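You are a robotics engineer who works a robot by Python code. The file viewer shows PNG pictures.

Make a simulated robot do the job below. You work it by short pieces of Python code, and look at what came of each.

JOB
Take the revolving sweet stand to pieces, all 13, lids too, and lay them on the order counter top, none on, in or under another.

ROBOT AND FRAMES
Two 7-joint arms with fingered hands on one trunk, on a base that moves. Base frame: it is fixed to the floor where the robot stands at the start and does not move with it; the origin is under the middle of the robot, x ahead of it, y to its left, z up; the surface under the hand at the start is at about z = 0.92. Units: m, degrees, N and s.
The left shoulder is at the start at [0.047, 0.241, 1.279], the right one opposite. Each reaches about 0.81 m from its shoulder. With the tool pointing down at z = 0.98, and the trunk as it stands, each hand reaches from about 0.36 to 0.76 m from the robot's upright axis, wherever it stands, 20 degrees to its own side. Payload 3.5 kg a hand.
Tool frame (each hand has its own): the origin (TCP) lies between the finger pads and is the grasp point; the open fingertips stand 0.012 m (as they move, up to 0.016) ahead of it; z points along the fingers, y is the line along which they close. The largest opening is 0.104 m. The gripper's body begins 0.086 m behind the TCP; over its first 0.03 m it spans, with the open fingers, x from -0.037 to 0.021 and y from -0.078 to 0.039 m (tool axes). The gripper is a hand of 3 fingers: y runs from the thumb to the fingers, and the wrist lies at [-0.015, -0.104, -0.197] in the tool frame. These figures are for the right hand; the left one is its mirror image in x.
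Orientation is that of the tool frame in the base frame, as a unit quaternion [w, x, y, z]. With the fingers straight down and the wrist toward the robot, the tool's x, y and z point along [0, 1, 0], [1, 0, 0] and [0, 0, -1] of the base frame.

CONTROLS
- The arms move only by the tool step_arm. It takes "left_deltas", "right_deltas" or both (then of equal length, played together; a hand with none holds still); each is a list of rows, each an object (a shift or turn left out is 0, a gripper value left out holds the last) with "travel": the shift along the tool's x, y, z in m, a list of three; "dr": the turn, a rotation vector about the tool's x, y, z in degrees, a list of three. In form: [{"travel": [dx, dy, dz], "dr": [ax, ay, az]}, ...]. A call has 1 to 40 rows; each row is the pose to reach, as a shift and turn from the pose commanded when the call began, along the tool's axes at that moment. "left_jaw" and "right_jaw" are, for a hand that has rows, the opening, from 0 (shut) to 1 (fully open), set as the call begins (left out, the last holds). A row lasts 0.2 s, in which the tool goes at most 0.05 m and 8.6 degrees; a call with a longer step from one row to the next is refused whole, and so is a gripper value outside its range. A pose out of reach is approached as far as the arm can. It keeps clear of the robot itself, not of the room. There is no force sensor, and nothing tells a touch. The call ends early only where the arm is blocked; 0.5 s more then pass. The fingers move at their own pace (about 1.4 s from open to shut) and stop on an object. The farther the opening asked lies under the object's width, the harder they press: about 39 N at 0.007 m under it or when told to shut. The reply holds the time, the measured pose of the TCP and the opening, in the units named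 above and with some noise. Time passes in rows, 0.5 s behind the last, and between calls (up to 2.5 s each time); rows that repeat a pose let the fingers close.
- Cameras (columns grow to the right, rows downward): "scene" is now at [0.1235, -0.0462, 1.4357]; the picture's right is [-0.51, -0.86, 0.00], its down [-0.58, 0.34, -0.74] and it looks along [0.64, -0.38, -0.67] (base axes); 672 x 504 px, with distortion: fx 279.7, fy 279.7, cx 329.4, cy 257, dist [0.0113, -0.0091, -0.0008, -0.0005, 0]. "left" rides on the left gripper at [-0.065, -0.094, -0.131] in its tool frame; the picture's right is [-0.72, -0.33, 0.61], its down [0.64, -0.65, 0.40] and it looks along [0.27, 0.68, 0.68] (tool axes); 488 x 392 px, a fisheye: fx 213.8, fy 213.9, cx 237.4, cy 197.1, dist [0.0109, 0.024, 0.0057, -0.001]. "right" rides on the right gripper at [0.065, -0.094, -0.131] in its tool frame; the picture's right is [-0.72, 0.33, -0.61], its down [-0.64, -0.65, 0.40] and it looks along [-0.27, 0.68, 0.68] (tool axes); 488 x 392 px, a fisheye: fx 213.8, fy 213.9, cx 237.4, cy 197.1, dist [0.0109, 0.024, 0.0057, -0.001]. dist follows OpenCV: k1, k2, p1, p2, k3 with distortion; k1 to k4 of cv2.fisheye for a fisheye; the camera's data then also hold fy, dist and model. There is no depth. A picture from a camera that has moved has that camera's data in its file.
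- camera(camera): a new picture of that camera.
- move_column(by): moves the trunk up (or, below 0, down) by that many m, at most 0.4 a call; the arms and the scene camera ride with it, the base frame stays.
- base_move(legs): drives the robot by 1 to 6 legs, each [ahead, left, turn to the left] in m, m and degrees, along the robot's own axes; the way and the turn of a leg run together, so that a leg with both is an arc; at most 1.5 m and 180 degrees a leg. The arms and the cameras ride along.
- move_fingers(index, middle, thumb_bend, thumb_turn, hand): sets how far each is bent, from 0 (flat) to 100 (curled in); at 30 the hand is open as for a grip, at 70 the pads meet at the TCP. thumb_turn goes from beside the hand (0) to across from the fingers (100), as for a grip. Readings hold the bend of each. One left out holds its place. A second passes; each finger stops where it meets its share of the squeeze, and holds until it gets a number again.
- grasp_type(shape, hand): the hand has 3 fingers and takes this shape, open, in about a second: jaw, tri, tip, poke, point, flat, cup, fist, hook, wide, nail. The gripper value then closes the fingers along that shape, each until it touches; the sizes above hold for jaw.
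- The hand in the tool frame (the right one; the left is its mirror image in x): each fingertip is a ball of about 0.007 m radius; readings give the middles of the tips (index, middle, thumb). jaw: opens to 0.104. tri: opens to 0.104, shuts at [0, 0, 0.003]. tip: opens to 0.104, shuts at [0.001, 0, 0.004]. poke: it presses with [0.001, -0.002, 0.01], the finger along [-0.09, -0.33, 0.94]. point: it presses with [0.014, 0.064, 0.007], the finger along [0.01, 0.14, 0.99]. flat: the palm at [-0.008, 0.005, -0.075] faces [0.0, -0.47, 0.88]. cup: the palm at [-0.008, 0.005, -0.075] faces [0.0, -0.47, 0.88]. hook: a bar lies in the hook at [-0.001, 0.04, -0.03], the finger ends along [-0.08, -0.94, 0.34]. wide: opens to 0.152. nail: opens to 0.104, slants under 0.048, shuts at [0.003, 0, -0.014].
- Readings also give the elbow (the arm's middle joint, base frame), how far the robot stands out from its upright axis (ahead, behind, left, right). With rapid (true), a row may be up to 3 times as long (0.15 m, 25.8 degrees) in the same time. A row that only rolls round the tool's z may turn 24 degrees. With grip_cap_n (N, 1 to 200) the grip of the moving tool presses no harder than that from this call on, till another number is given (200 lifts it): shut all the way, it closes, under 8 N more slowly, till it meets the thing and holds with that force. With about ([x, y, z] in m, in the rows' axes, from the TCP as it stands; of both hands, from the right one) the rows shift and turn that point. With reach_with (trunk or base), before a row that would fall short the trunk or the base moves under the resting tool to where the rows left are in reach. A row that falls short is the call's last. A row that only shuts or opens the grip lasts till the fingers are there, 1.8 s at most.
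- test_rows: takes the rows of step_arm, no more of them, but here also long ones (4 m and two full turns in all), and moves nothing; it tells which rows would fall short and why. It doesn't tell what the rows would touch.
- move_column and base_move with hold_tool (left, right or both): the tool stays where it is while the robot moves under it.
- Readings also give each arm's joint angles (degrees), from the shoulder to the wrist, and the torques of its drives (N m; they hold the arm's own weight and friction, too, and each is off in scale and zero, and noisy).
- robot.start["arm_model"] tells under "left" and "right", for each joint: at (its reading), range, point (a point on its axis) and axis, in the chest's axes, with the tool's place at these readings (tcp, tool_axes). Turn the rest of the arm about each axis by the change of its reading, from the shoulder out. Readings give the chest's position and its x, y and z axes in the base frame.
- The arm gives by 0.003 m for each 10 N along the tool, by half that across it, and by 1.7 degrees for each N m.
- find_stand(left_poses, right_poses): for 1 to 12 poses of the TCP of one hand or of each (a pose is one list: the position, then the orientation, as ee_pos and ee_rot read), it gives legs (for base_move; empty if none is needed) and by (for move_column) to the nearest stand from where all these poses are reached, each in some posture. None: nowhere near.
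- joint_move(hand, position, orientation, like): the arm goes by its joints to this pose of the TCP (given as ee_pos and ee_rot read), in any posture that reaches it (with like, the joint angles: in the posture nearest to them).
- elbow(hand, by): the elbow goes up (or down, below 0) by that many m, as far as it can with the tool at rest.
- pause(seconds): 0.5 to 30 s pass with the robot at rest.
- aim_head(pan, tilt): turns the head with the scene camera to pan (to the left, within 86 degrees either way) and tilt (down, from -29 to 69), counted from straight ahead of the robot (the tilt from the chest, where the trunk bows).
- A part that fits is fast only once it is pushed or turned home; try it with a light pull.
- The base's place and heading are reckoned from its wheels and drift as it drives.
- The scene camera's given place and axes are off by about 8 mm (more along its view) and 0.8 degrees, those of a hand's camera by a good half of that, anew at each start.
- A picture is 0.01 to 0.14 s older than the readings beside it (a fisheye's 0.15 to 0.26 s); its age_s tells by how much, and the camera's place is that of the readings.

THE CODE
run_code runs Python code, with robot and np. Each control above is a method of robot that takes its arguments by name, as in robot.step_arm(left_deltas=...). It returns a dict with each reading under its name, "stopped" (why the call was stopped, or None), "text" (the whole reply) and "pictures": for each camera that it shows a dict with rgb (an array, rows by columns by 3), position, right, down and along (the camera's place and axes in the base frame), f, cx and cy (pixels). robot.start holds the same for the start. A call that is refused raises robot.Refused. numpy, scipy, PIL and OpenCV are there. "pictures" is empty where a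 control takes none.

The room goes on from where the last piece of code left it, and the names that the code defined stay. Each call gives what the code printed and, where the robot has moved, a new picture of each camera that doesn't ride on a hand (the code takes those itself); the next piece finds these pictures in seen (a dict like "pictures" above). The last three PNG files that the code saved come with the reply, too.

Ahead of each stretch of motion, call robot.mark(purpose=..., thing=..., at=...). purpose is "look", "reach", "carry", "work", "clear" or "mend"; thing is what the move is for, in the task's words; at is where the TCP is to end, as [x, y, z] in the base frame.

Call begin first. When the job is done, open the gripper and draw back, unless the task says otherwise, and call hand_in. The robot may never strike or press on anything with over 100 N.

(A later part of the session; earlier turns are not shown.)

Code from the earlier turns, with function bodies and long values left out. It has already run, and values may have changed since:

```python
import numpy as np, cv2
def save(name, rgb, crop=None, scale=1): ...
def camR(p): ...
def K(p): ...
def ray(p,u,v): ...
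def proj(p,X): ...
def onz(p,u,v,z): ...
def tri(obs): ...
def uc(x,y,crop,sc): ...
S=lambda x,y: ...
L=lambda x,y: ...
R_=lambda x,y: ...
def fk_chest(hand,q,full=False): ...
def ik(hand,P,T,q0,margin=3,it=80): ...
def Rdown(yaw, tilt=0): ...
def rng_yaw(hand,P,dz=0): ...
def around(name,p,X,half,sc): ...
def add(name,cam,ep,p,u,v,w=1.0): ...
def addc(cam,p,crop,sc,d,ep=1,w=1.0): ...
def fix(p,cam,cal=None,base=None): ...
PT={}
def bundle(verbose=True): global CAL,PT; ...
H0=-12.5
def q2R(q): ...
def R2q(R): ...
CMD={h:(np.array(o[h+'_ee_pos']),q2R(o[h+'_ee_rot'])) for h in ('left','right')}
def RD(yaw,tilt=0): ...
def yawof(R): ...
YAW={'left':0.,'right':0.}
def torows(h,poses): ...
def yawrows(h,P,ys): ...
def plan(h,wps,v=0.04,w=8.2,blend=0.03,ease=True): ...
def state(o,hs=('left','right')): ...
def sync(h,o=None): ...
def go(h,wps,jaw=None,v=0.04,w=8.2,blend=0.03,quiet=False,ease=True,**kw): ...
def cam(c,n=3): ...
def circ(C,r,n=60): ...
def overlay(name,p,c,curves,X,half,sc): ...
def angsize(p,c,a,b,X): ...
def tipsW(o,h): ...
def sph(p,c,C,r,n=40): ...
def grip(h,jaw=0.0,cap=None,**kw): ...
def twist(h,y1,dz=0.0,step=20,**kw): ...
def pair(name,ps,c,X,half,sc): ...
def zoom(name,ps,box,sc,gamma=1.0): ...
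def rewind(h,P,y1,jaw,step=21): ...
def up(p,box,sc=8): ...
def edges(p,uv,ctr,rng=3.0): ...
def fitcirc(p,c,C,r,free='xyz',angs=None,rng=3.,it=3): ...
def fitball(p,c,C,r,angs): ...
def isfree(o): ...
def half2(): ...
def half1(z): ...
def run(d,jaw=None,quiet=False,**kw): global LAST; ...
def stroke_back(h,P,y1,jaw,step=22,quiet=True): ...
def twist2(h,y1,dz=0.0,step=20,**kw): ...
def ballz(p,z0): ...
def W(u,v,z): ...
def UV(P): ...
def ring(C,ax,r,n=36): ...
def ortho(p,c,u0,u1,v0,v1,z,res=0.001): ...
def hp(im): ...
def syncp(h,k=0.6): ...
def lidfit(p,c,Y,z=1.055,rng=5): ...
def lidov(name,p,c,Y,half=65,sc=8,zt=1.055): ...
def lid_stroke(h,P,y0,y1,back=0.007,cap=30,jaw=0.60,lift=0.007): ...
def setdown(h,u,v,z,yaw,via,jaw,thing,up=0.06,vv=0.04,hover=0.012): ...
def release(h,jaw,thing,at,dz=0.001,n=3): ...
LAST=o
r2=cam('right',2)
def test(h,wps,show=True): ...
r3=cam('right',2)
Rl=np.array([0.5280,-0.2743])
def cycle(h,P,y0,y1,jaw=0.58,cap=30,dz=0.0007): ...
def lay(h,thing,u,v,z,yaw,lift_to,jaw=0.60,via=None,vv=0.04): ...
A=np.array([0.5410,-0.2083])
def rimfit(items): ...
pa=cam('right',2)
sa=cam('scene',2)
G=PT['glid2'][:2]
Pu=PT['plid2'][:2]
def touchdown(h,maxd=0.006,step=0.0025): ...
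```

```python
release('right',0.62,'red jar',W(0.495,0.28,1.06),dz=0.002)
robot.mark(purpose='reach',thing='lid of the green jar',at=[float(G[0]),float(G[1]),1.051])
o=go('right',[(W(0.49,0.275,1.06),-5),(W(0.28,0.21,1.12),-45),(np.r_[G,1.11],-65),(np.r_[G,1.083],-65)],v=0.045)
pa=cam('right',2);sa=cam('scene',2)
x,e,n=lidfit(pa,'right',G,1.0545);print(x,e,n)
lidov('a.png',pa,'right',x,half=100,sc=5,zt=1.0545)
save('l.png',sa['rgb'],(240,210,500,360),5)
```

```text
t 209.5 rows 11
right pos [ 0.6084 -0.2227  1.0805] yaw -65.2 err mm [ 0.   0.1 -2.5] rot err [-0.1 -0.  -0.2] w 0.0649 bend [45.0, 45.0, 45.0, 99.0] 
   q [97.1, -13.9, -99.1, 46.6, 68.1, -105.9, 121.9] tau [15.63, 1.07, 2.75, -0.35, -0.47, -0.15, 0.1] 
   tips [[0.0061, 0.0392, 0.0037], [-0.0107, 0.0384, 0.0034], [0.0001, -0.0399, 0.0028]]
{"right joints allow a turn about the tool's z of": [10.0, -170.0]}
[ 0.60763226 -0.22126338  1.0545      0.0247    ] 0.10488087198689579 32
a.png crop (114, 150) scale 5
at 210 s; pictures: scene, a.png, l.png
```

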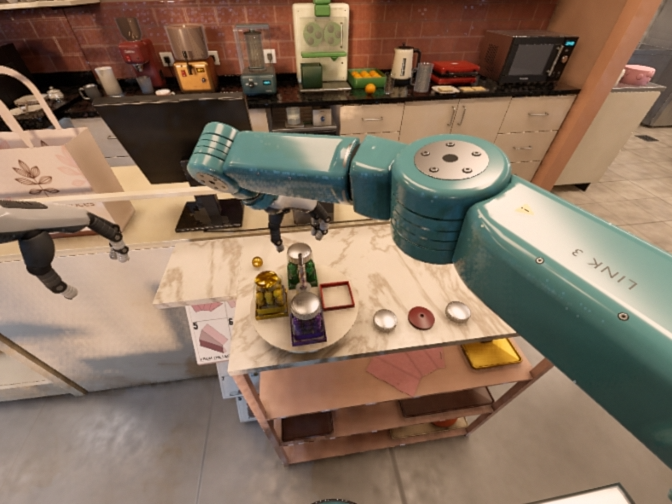

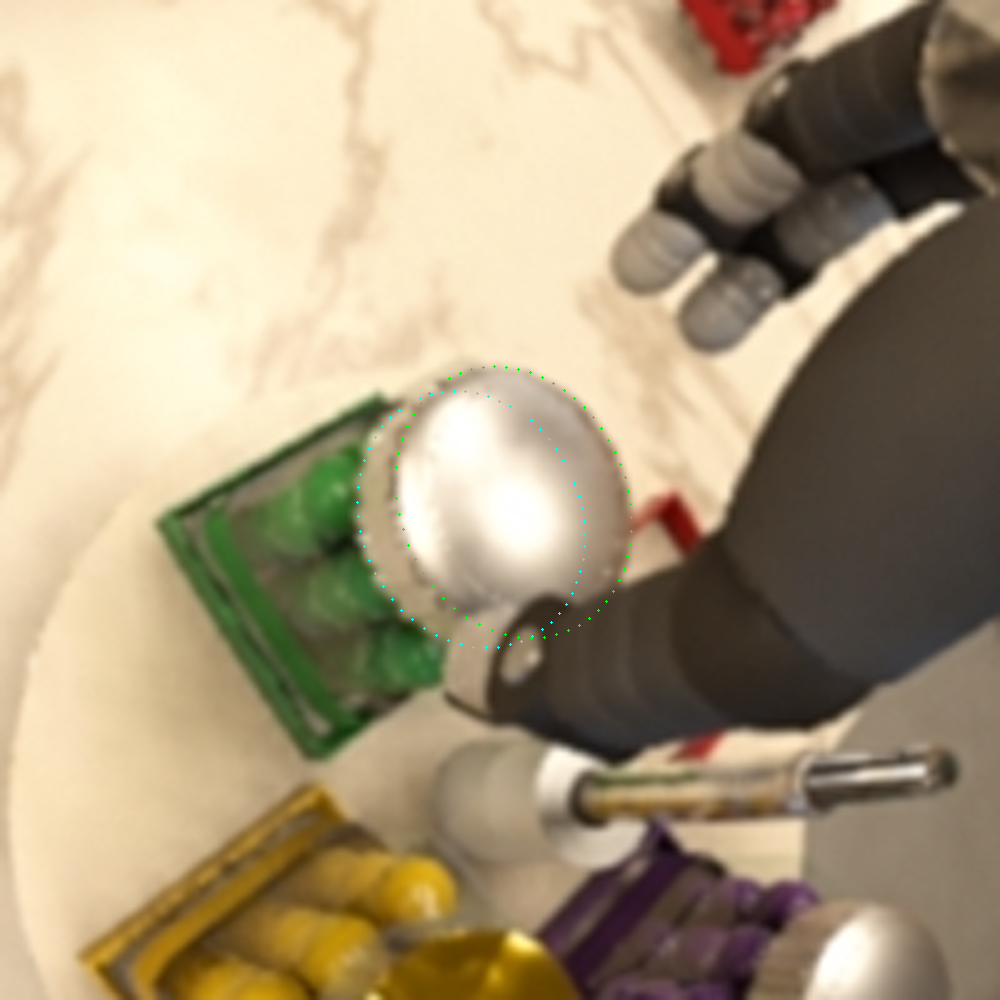

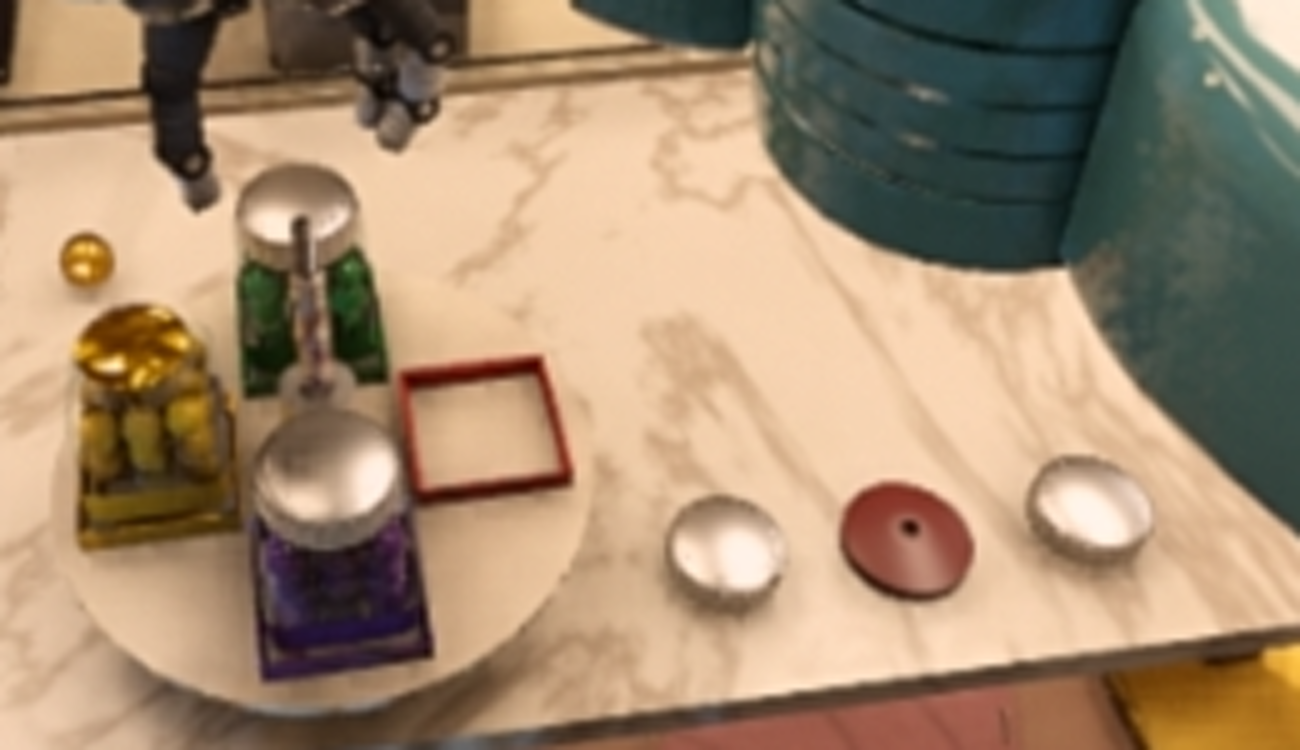

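```python
G=np.array([0.6074,-0.2216]);syncp('right',0.3)
o=go('right',[(np.r_[G,1.0515],-66)],v=0.015,jaw=0.60)
o=grip('right',0,30)
def swing(h,a1,y1,r=0.0674,dz=0.001,w=7.5):
    P=CMD[h][0];y0=YAW[h];d=P[:2]-A;a0=np.degrees(np.arctan2(d[1],d[0]))-H0;r0=np.linalg.norm(d)
    n=int(np.ceil(abs(y1-y0)/w))+1;wts=np.ones(n);wts[0]=.5;wts[-1]=.5;s=np.cumsum(wts)/wts.sum();ps=[]
    for t in s:
        t2=t*t*(3-2*t)*.5+t*.5;a=np.radians(a0+(a1-a0)*t2+H0);rr=r0+(r-r0)*t
        ps.append((np.r_[A+rr*np.array([np.cos(a),np.sin(a)]),P[2]+dz*t],RD(y0+(y1-y0)*t)))
    print(robot.test_rows(**{h+'_deltas':torows(h,ps)})['text'].split('\n')[0])
    return run({h:(ps,y1)})
robot.mark(purpose='work',thing='lid of the green jar',at=[float(Rl[0]),float(Rl[1]),1.056])
o=swing('right',-89,52)
pa=cam('right',2);sa=cam('scene',2)
zoom('a.png',[pa],(118,155,298,335),5,0.8)
save('l.png',sa['rgb'],(240,220,400,360),7)
```

```text
t 210.6 rows 4
right pos [ 0.6078 -0.2222  1.052 ] yaw -65.9 err mm [ 0.4 -0.6  0.5] rot err [0.  0.  0.1] w 0.062 bend [46.0, 46.0, 46.0, 99.0] 
   q [93.8, -14.9, -100.1, 44.7, 66.4, -104.1, 123.1] tau [14.93, -0.18, 2.92, -1.09, -0.57, -0.18, 0.09] 
   tips [[0.0055, 0.0378, 0.0039], [-0.0107, 0.038, 0.0035], [-0.0001, -0.0386, 0.0025]]
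{"right joints allow a turn about the tool's z of": [10.0, -170.0]}
t 211.9 rows 1
right pos [ 0.6077 -0.2222  1.0518] yaw -65.9 err mm [ 0.3 -0.6  0.3] rot err [0.  0.  0.1] w 0.0412 bend [55.0, 55.0, 53.0, 100.0] 
   q [93.8, -14.9, -100.1, 44.8, 66.4, -104.1, 123.2] tau [15.08, -0.08, 2.61, -1.52, -0.64, -0.33, 0.13] 
   tips [[0.0062, 0.0251, 0.0043], [-0.0111, 0.0266, 0.0041], [0.0004, -0.0302, 0.0031]]
{"right joints allow a turn about the tool's z of": [10.0, -170.0]}
every row is in reach
t 215.7 rows 17
right pos [ 0.5286 -0.2742  1.0538] yaw 52.2 err mm [1.  0.1 1.3] rot err [ 0.4 -0.2  0.2] w 0.0354 bend [55.0, 55.0, 55.0, 100.0] 
   q [99.8, 38.3, -103.1, 106.3, 78.5, -43.7, 21.7] tau [11.54, 1.29, 4.7, -0.38, 0.22, -0.09, 0.08] 
   tips [[0.0062, 0.0251, 0.0043], [-0.0111, 0.0266, 0.0041], [-0.0005, -0.0293, 0.0028]]
{"right joints allow a turn about the tool's z of": [170.0, -160.0]}
at 216 s; pictures: scene, a.png, l.png
```

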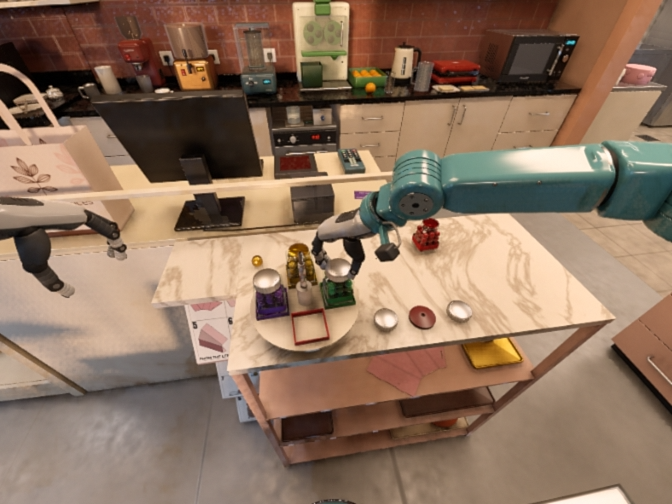

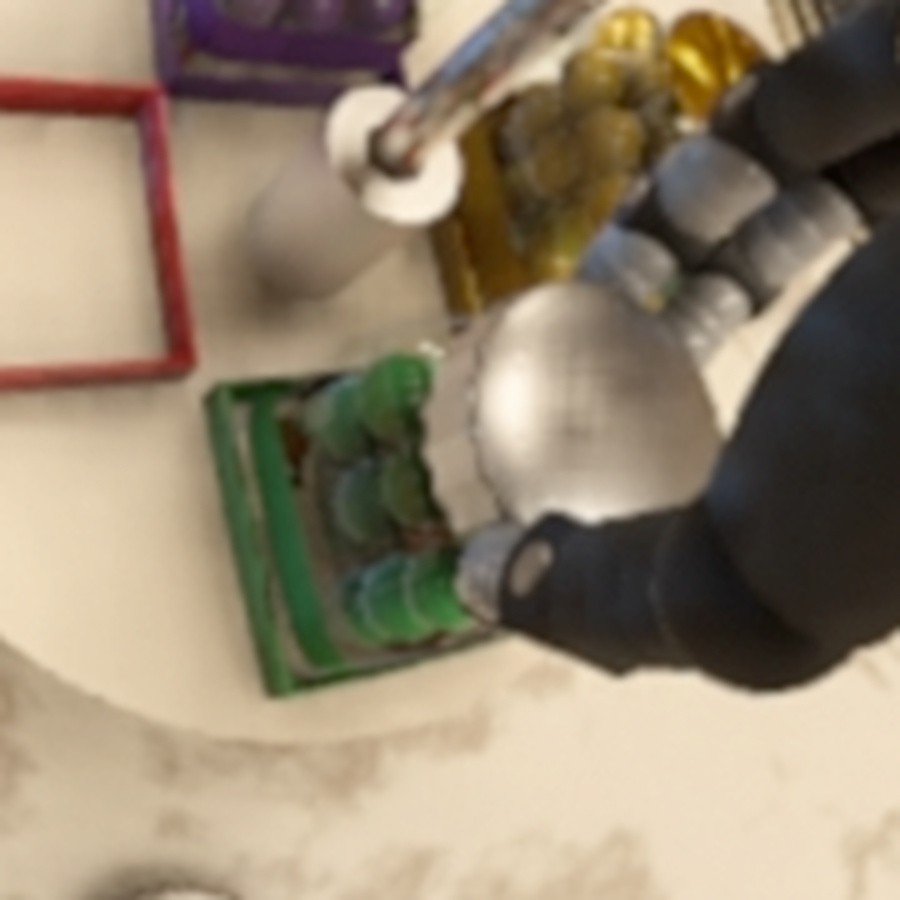

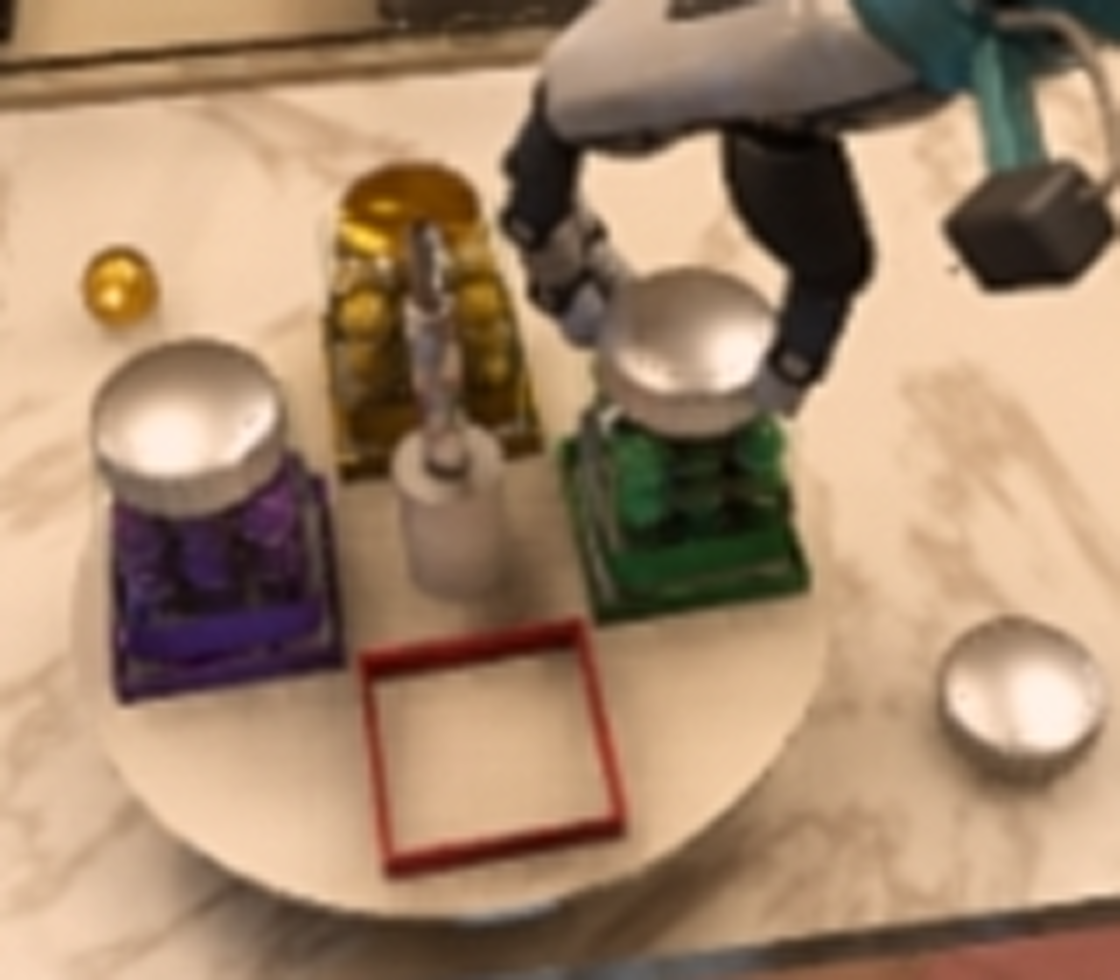

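```python
Gr=np.array([0.5280,-0.2743])
ok=test('right',[(np.r_[Gr,1.052],-131),(np.r_[Gr,1.052],53)])
o=cycle('right',np.r_[Gr,1.052],-130,53) if ok else None
if o: o=cycle('right',np.r_[Gr,1.0535],-130,54)
if o:
    pa=cam('right',2);sa=cam('scene',3)
    o=go('right',[(CMD['right'][0]+[0,0,.008],YAW['right'])],v=0.005)
    pb=cam('right',2);sb=cam('scene',3)
    zoom('a.png',[pa,pb],(138,175,298,335),5,0.8)
    zoom('l.png',[sa,sb],(290,230,380,325),8,0.8)
```

```text
25 every row is in reach 
t 225.1 rows 12
right pos [ 0.529  -0.2746  1.0555] yaw 53.2 err mm [ 1.  -0.3  2.8] rot err [ 0.  -0.3  0.2] w 0.0348 bend [55.0, 57.0, 55.0, 100.0] 
   q [113.2, 32.9, -122.0, 105.1, 86.2, -30.2, 22.4] tau [11.3, -1.04, 5.17, -0.4, 0.35, 0.64, 0.16] 
   tips [[0.0064, 0.027, 0.0039], [-0.011, 0.0238, 0.0034], [0.0, -0.0274, 0.0035]]
{"right joints allow a turn about the tool's z of": [0.0, 0.0]}
t 234.2 rows 12
right pos [ 0.5266 -0.2751  1.0563] yaw 54.2 err mm [-1.4 -0.8  2.1] rot err [-0.2 -0.2  0.2] w 0.0366 bend [55.0, 54.0, 55.0, 100.0] 
   q [114.3, 32.3, -123.6, 105.0, 88.5, -28.9, 20.3] tau [12.3, 0.25, 4.48, -1.71, 0.09, 0.25, 0.11] 
   tips [[0.0059, 0.0258, 0.0039], [-0.0106, 0.0273, 0.0034], [-0.0002, -0.0285, 0.0033]]
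{"right joints allow a turn about the tool's z of": [0.0, 0.0]}
t 235.0 rows 3
right pos [ 0.5279 -0.2744  1.0647] yaw 54.0 err mm [-0.1 -0.1  2.5] rot err [-0.2 -0.2 -0. ] w 0.0366 bend [55.0, 54.0, 55.0, 100.0] 
   q [115.0, 32.7, -122.8, 105.0, 90.0, -30.0, 19.4] tau [13.43, 0.26, 5.19, -1.3, 0.07, 0.49, 0.07] 
   tips [[0.0059, 0.0258, 0.0039], [-0.0106, 0.0273, 0.0034], [-0.0002, -0.0285, 0.0033]]
{"right joints allow a turn about the tool's z of": [0.0, 0.0]}
at 235 s; pictures: scene, a.png, l.png
```

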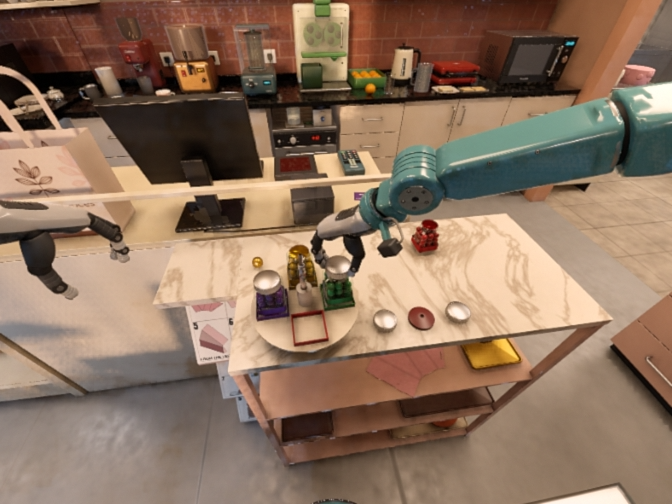

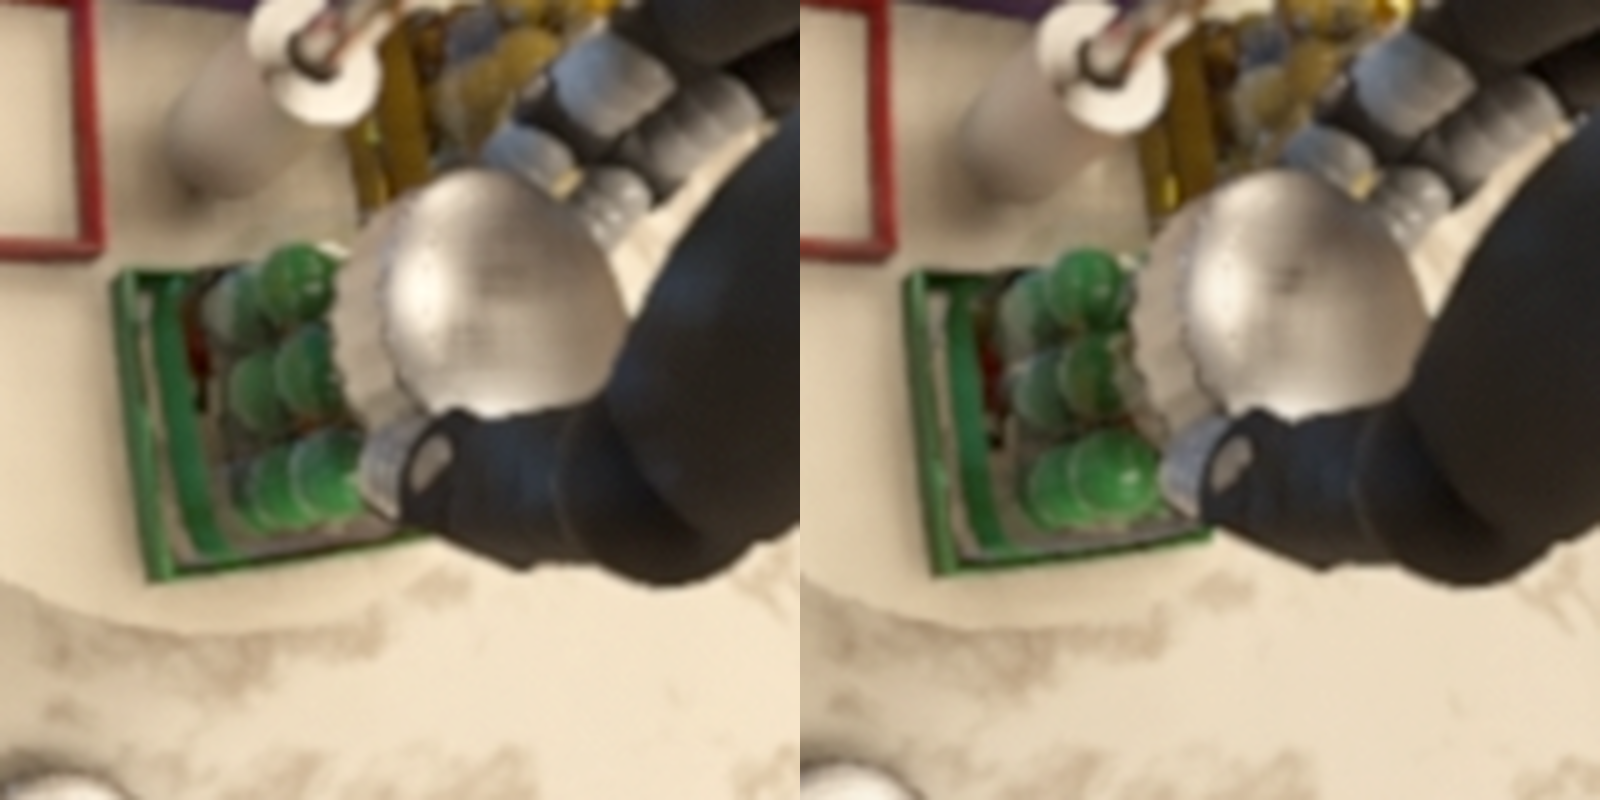

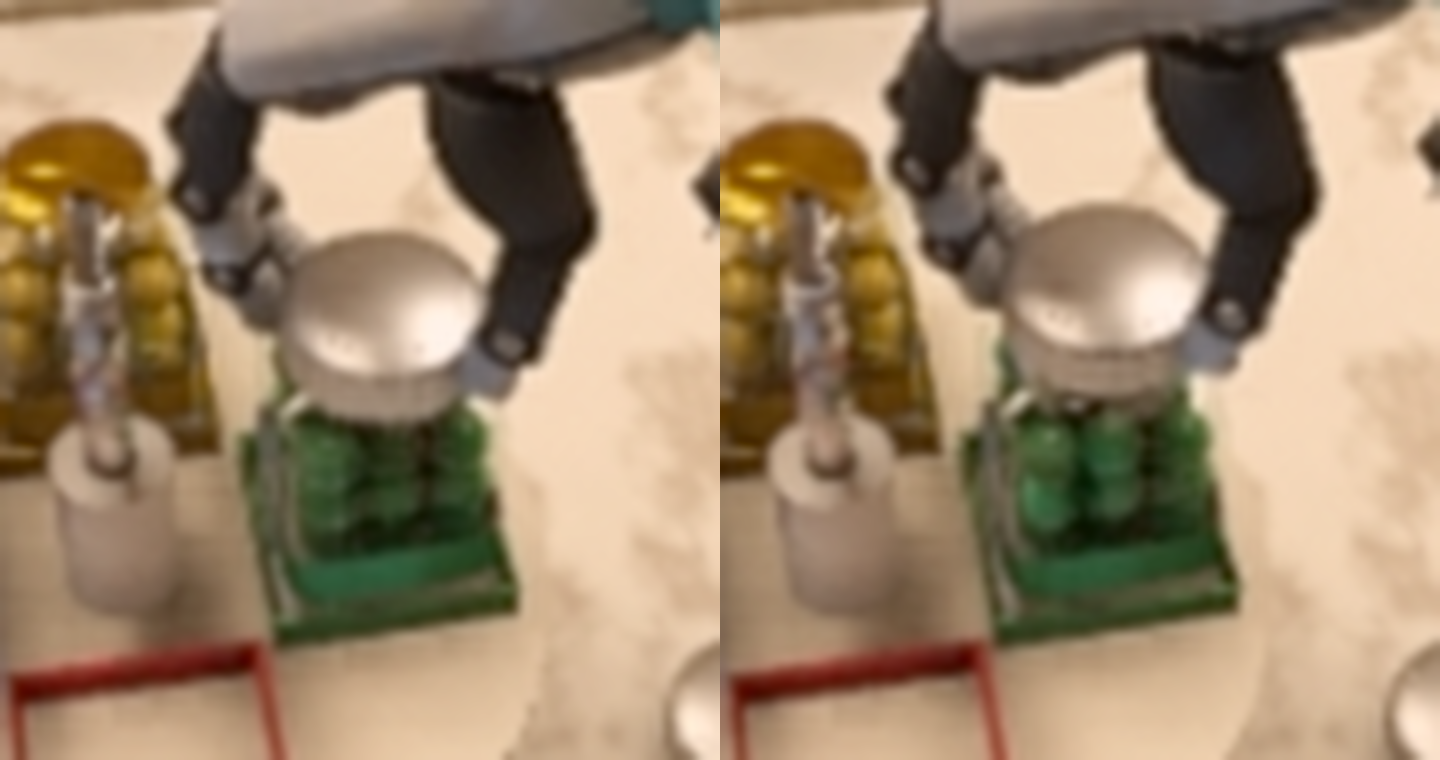

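```python
syncp('right',0.5)
o=lay('right','lid of the green jar',0.487,0.155,0.9325,0,1.10,via=[(W(0.36,0.13,1.09),18)])
pa=cam('right',1)
release('right',0.60,'lid of the green jar',W(0.487,0.155,1.0))
robot.mark(purpose='reach',thing='green jar',at=[float(Gr[0]),float(Gr[1]),1.05])
o=go('right',[(W(0.487,0.155,1.0),0),(W(0.36,0.125,1.09),0),(np.r_[Gr,1.10],0),(np.r_[Gr,1.075],0)],v=0.045)
pb=cam('right',2);sb=cam('scene',3)
x,e,n=fitcirc(pb,'right',np.r_[Gr,1.053],0.020,'xy',[(280,70)],rng=5);print(x,e,n)
overlay('a.png',pb,'right',[circ(x[:3],x[3]),circ(np.r_[x[:2],1.041],x[3])],np.r_[Gr,1.04],65,7)
save('l.png',sb['rgb'],(240,210,500,360),5)
```

```text
t 239.1 rows 3
right pos [ 0.5211 -0.5387  0.9329] yaw 0.2 err mm [0.5 1.6 0.4] rot err [0.  0.2 0.2] w 0.0366 bend [55.0, 54.0, 55.0, 100.0] 
   q [97.2, 55.7, -125.3, 96.4, 45.7, -35.3, 70.9] tau [11.69, -0.14, 4.88, -0.24, -0.24, 0.24, 0.06] 
   tips [[0.0059, 0.0258, 0.0039], [-0.0106, 0.0273, 0.0034], [-0.0002, -0.0285, 0.0033]]
{"right joints allow a turn about the tool's z of": [140.0, -20.0]}
t 243.0 rows 10
right pos [ 0.5289 -0.2737  1.0742] yaw 0.2 err mm [ 0.9  0.6 -0.8] rot err [0.  0.2 0.2] w 0.0629 bend [46.0, 46.0, 46.0, 100.0] 
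   q [107.8, 26.1, -108.7, 112.3, 58.5, -73.0, 94.4] tau [12.57, 0.72, 5.04, -0.56, -0.63, 0.11, 0.08] 
   tips [[0.0059, 0.0392, 0.0037], [-0.0105, 0.0382, 0.0041], [-0.0009, -0.0393, 0.0029]]
{"right joints allow a turn about the tool's z of": [120.0, -210.0]}
[ 0.52873644 -0.27364874  1.053       0.02      ] 0.1529210584422791 35
a.png crop (146, 185) scale 7
at 243 s; pictures: scene, a.png, l.png
```

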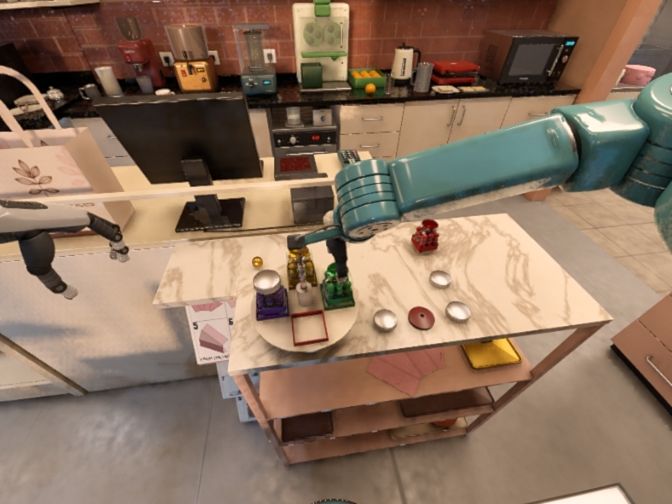

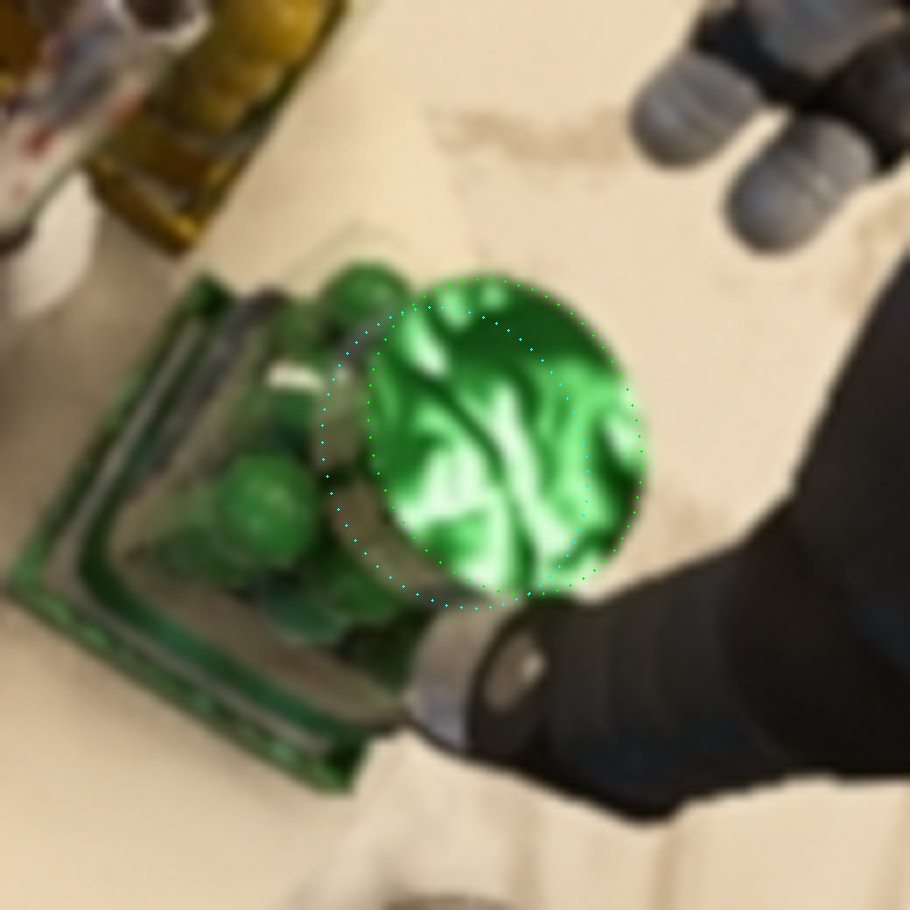

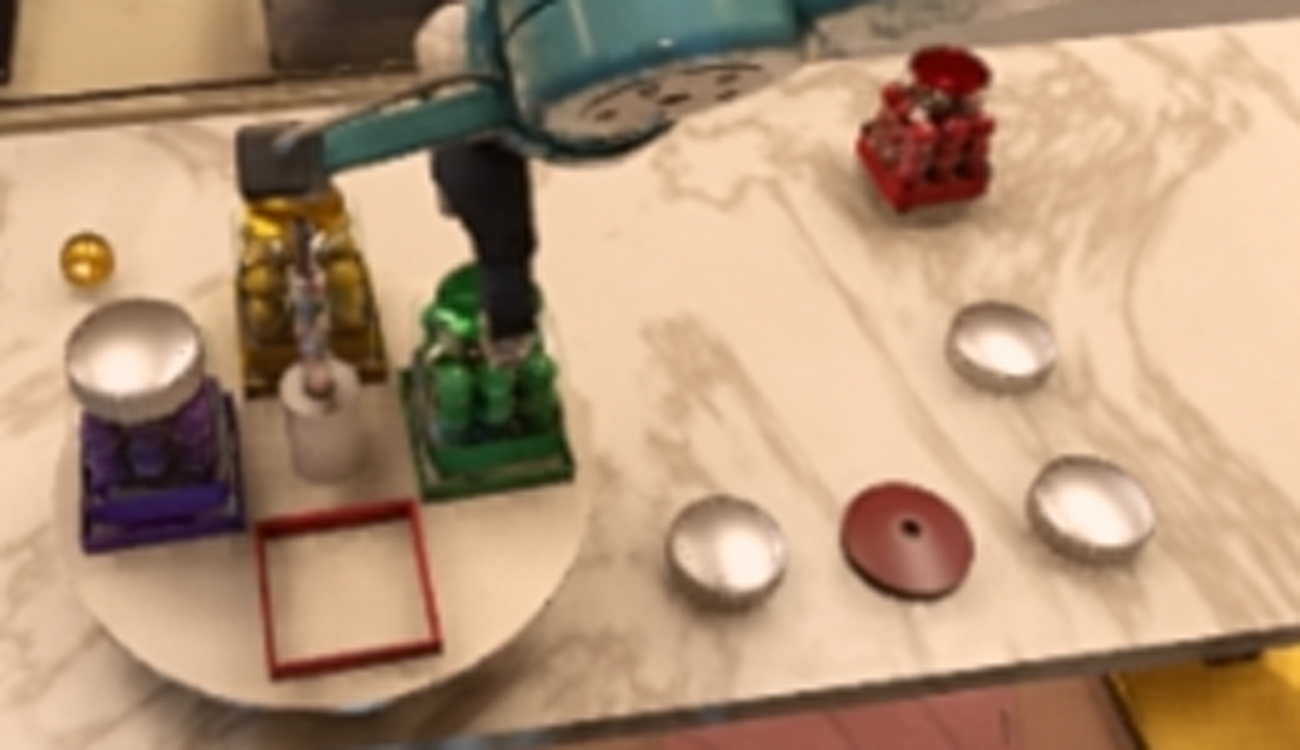

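```python
def move_jar(h,name,J,yaw,u,v,yaw2,via):
    syncp(h,0.4)
    o=go(h,[(np.r_[J,1.0505],yaw)],v=0.015,jaw=0.54,quiet=True)
    o=grip(h,0,25);zg=o[h+'_ee_pos'][2]
    if not 0.028<o[h+'_width']<0.044: print('odd width');return None
    zp=zg-0.0517
    robot.mark(purpose='carry',thing=name,at=[float(x) for x in W(u,v,zp)])
    o=go(h,[(CMD[h][0]+[0,0,.016],yaw)],v=0.012,quiet=True,ease=False)
    o=setdown(h,u,v,zp-0.001,yaw2,[(np.r_[J,1.085],yaw)]+via+[(W(u,v,1.06),yaw2)],0,'',vv=0.035)
    return o
o=move_jar('right','green jar',np.array([0.5285,-0.2739]),0,0.41,0.28,0,[(W(0.29,0.15,1.085),0)])
pa=cam('right',2);sa=cam('scene',2)
zoom('a.png',[pa],(98,155,298,355),4,0.8)
Pl=np.array([0.5555,-0.1425])
test('right',[(W(0.3,0.2,1.15),-10),(np.r_[Pl,1.15],-48),(np.r_[Pl,1.052],-48)])
```

```text
t 245.3 rows 1
right pos [ 0.5289 -0.2739  1.0487] yaw 0.2 err mm [ 0.4  0.  -1.8] rot err [0.  0.2 0.2] w 0.0361 bend [57.0, 57.0, 55.0, 100.0] 
   q [104.6, 25.3, -110.9, 111.6, 54.4, -71.5, 96.5] tau [12.92, -0.23, 5.48, -0.66, -0.66, -0.09, 0.18] 
   tips [[0.0056, 0.0234, 0.0038], [-0.0119, 0.0244, 0.0036], [0.0018, -0.025, 0.0027]]
{"right joints allow a turn about the tool's z of": [120.0, -50.0]}
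t 250.0 rows 3
right pos [ 0.6597 -0.4914  0.9997] yaw -0.1 err mm [0.4 0.8 3.7] rot err [-0.1 -0.2 -0.1] w 0.0318 bend [58.0, 58.0, 55.0, 100.0] 
   q [93.4, 32.5, -109.8, 64.6, 70.8, -42.0, 46.7] tau [12.57, 0.52, 3.2, -1.54, -0.32, 0.07, 0.13] 
   tips [[0.0069, 0.0231, 0.0043], [-0.0115, 0.0227, 0.0037], [0.0007, -0.0262, 0.0035]]
{"right joints allow a turn about the tool's z of": [70.0, -50.0]}
7 every row is in reach
at 250 s; pictures: scene, a.png
```

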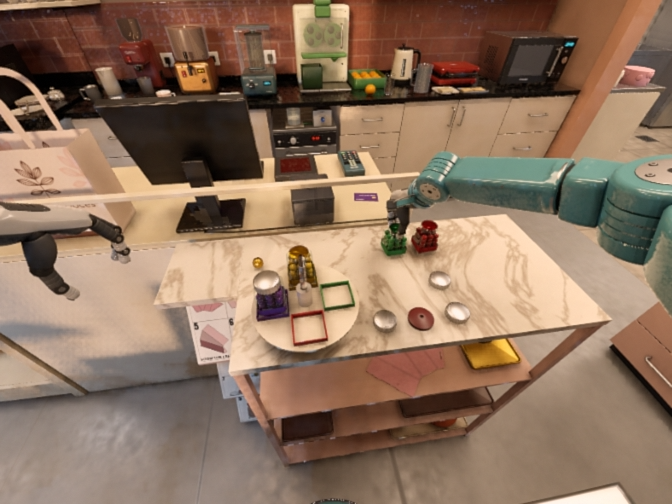

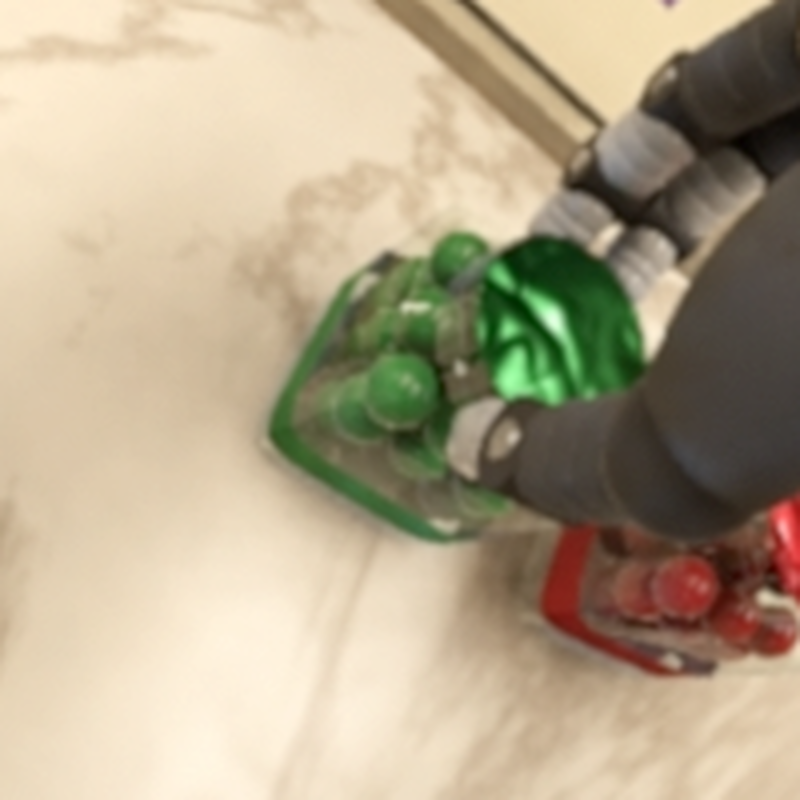

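```python
release('right',0.62,'green jar',W(0.41,0.28,1.06),dz=0.003)
robot.mark(purpose='reach',thing='lid of the purple jar',at=[float(Pl[0]),float(Pl[1]),1.051])
o=go('right',[(W(0.405,0.275,1.06),-3),(W(0.26,0.21,1.145),-22),(W(0.10,0.115,1.15),-42),(np.r_[Pl,1.12],-45),(np.r_[Pl,1.085],-45)],v=0.045,blend=0.025)
pa=cam('right',2);sa=cam('scene',2)
x,e,n=lidfit(pa,'right',Pl,1.0545);print(x,e,n,'r',np.linalg.norm(x[:2]-A))
overlay('a.png',pa,'right',[circ(np.r_[x[:2],1.0545],.0247),circ(np.r_[x[:2],1.04],.0247),circ(np.r_[A,1.0185],.014),circ(np.r_[A,.971],.112,120)],np.r_[x[:2],1.05],120,4)
save('l.png',sa['rgb'],(210,210,470,360),5)
```

```text
t 254.2 rows 13
right pos [ 0.5562 -0.1403  1.0855] yaw -45.1 err mm [0.7 2.2 0.5] rot err [ 0.1  0.  -0.1] w 0.0657 bend [45.0, 46.0, 44.0, 99.0] 
   q [99.3, -14.1, -99.1, 68.3, 68.9, -104.2, 124.6] tau [14.12, 1.45, 4.09, -0.9, -0.46, -0.17, 0.03] 
   tips [[0.0063, 0.0391, 0.0038], [-0.0108, 0.0395, 0.0043], [0.0011, -0.0402, 0.003]]
{"right joints allow a turn about the tool's z of": [20.0, -180.0]}
[ 0.55678222 -0.14013291  1.0545      0.0247    ] 0.6168826443961988 36 r 0.06997021834009905
a.png crop (91, 129) scale 4
at 254 s; pictures: scene, a.png, l.png
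```

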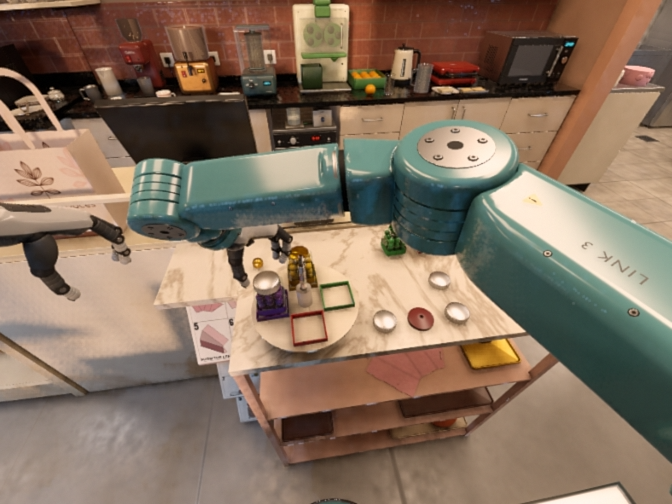

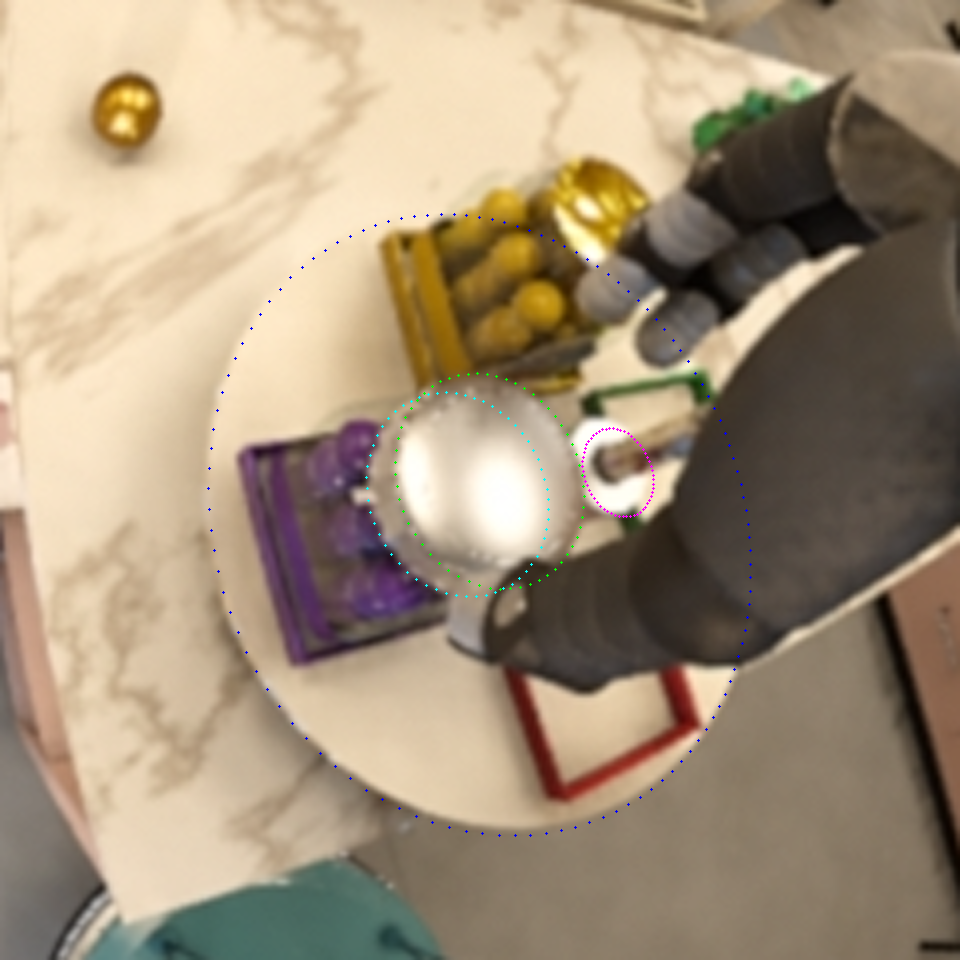

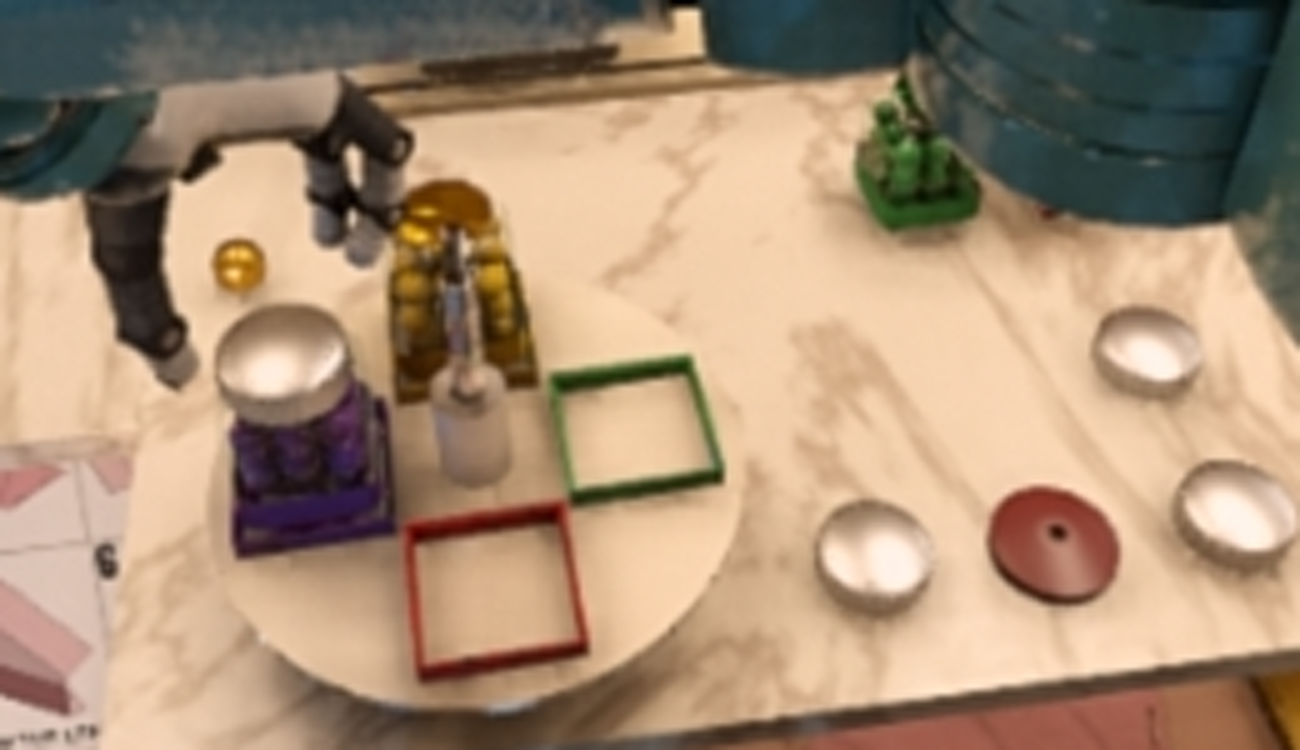

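```python
def hubfit(p,c,rng=5):
    x,e,n=fitcirc(p,c,np.r_[A,1.0185],0.014,'xy',None,rng=rng);return x[:2].round(4),round(e,2)
print('hub now',hubfit(pa,'right'),'before',hubfit(pb,'right'),'r3',hubfit(r3,'right'),'r2',hubfit(r2,'right'))
print('rim',fitcirc(pa,'right',np.r_[A,.971],0.112,'xy',[(60,270)],rng=4))
x,e,n=fitcirc(pa,'right',np.r_[Pl,1.0545],0.0247,'xy',[(260,30)],rng=4);print(x,e)
x2,e,n=fitcirc(pa,'right',np.r_[Pl,1.040],0.0247,'xy',[(100,240)],rng=4);print(x2,e)
overlay('a.png',pa,'right',[circ(np.r_[x[:2],1.0545],.0247),circ(np.r_[x[:2],1.04],.0247),circ(np.r_[A,1.0185],.014)],np.r_[x[:2],1.05],60,8)
```

```text
hub now (array([ 0.5443, -0.2073]), np.float64(1.04)) before (array([ 0.5397, -0.2079]), np.float64(0.77)) r3 (array([ 0.5428, -0.2078]), np.float64(0.51)) r2 (array([ 0.5418, -0.2073]), np.float64(0.87))
rim (array([ 0.54334009, -0.20873668,  0.971     ,  0.112     ]), np.float64(0.3893086205640217), np.int64(38))
[ 0.55593641 -0.14002177  1.0545      0.0247    ] 0.3895963036775474
[ 0.55674874 -0.1405744   1.04        0.0247    ] 0.20167693939206893
a.png crop (152, 190) scale 8
at 254 s; pictures: a.png
```

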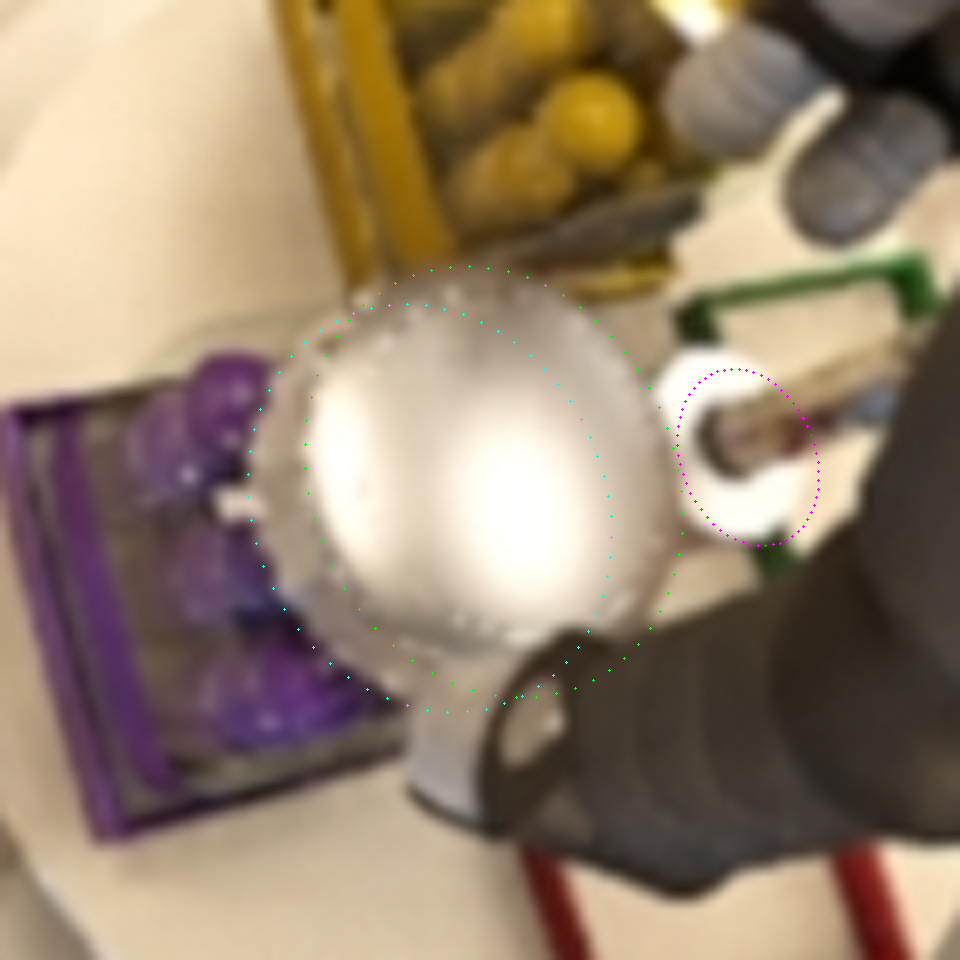

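```python
A=np.array([0.5426,-0.2076]);Pl=np.array([0.5562,-0.1407]);syncp('right',0.4)
o=go('right',[(np.r_[Pl,1.0515],-46)],v=0.015,jaw=0.60)
o=grip('right',0,30)
robot.mark(purpose='work',thing='lid of the purple jar',at=[0.608,-0.222,1.056])
def swing_ps(h,a1,y1,r=0.0675,dz=0.001,w=7.5):
    P=CMD[h][0];y0=YAW[h];d=P[:2]-A;a0=np.degrees(np.arctan2(d[1],d[0]))-H0;r0=np.linalg.norm(d)
    n=int(np.ceil(abs(y1-y0)/w))+1;wts=np.ones(n);wts[0]=.5;wts[-1]=.5;s=np.cumsum(wts)/wts.sum();ps=[]
    for t in s:
        t2=t*t*(3-2*t)*.5+t*.5;a=np.radians(a0+(a1-a0)*t2+H0);rr=r0+(r-r0)*t
        ps.append((np.r_[A+rr*np.array([np.cos(a),np.sin(a)]),P[2]+dz*t],RD(y0+(y1-y0)*t)))
    return ps
ps=swing_ps('right',-5,108);t=robot.test_rows(right_deltas=torows('right',ps))['text'].split('\n')[0];print(t)
if 'every row' in t:
    o=run({'right':(ps,108)})
    pa=cam('right',2);sa=cam('scene',2)
    zoom('a.png',[pa],(118,155,298,335),5,0.8)
    save('l.png',sa['rgb'],(240,210,400,360),7)
    test('right',[(CMD['right'][0],-78),(CMD['right'][0],112)])
```

```text
t 255.4 rows 4
right pos [ 0.5554 -0.1405  1.0514] yaw -45.8 err mm [-0.8  0.2 -0.1] rot err [0.1 0.1 0.2] w 0.0635 bend [46.0, 46.0, 45.0, 99.0] 
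   q [93.1, -14.5, -98.3, 66.6, 62.8, -104.5, 124.9] tau [13.08, 0.61, 3.82, -0.06, -0.54, -0.21, 0.19] 
   tips [[0.0063, 0.0386, 0.0042], [-0.0109, 0.0377, 0.0041], [0.0002, -0.0394, 0.0027]]
{"right joints allow a turn about the tool's z of": [20.0, -180.0]}
t 256.7 rows 1
right pos [ 0.5554 -0.1404  1.0515] yaw -45.8 err mm [-0.8  0.3  0. ] rot err [0.1 0.1 0.2] w 0.0404 bend [55.0, 55.0, 55.0, 100.0] 
   q [93.1, -14.5, -98.3, 66.6, 62.8, -104.4, 124.9] tau [13.23, 0.08, 4.24, -0.66, -0.56, -0.35, 0.16] 
   tips [[0.0057, 0.0259, 0.0039], [-0.0107, 0.0269, 0.0039], [0.001, -0.0286, 0.0031]]
{"right joints allow a turn about the tool's z of": [20.0, -180.0]}
every row is in reach
t 261.5 rows 22
right pos [ 0.6058 -0.2267  1.0544] yaw 107.9 err mm [-1.2  1.2  1.9] rot err [ 0.8 -0.2 -0.1] w 0.0346 bend [57.0, 56.0, 55.0, 100.0] 
   q [85.5, 2.4, -75.4, 34.7, 110.5, -82.6, -79.1] tau [16.47, 1.02, 1.88, -0.16, -0.55, 0.36, -0.08] 
   tips [[0.007, 0.0255, 0.0038], [-0.0112, 0.0258, 0.0041], [0.001, -0.0286, 0.0031]]
{"right joints allow a turn about the tool's z of": [180.0, 0.0]}
26 right hand would fall short: row 13, 14 (row 13: the arm is stretched; short by 0.002 m and 170.0 degrees; another posture of the arm reaches the last pose; with reach_wi ach) @ [0.1633 0.1717] yaw -76
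at 262 s; pictures: scene, a.png, l.png
```

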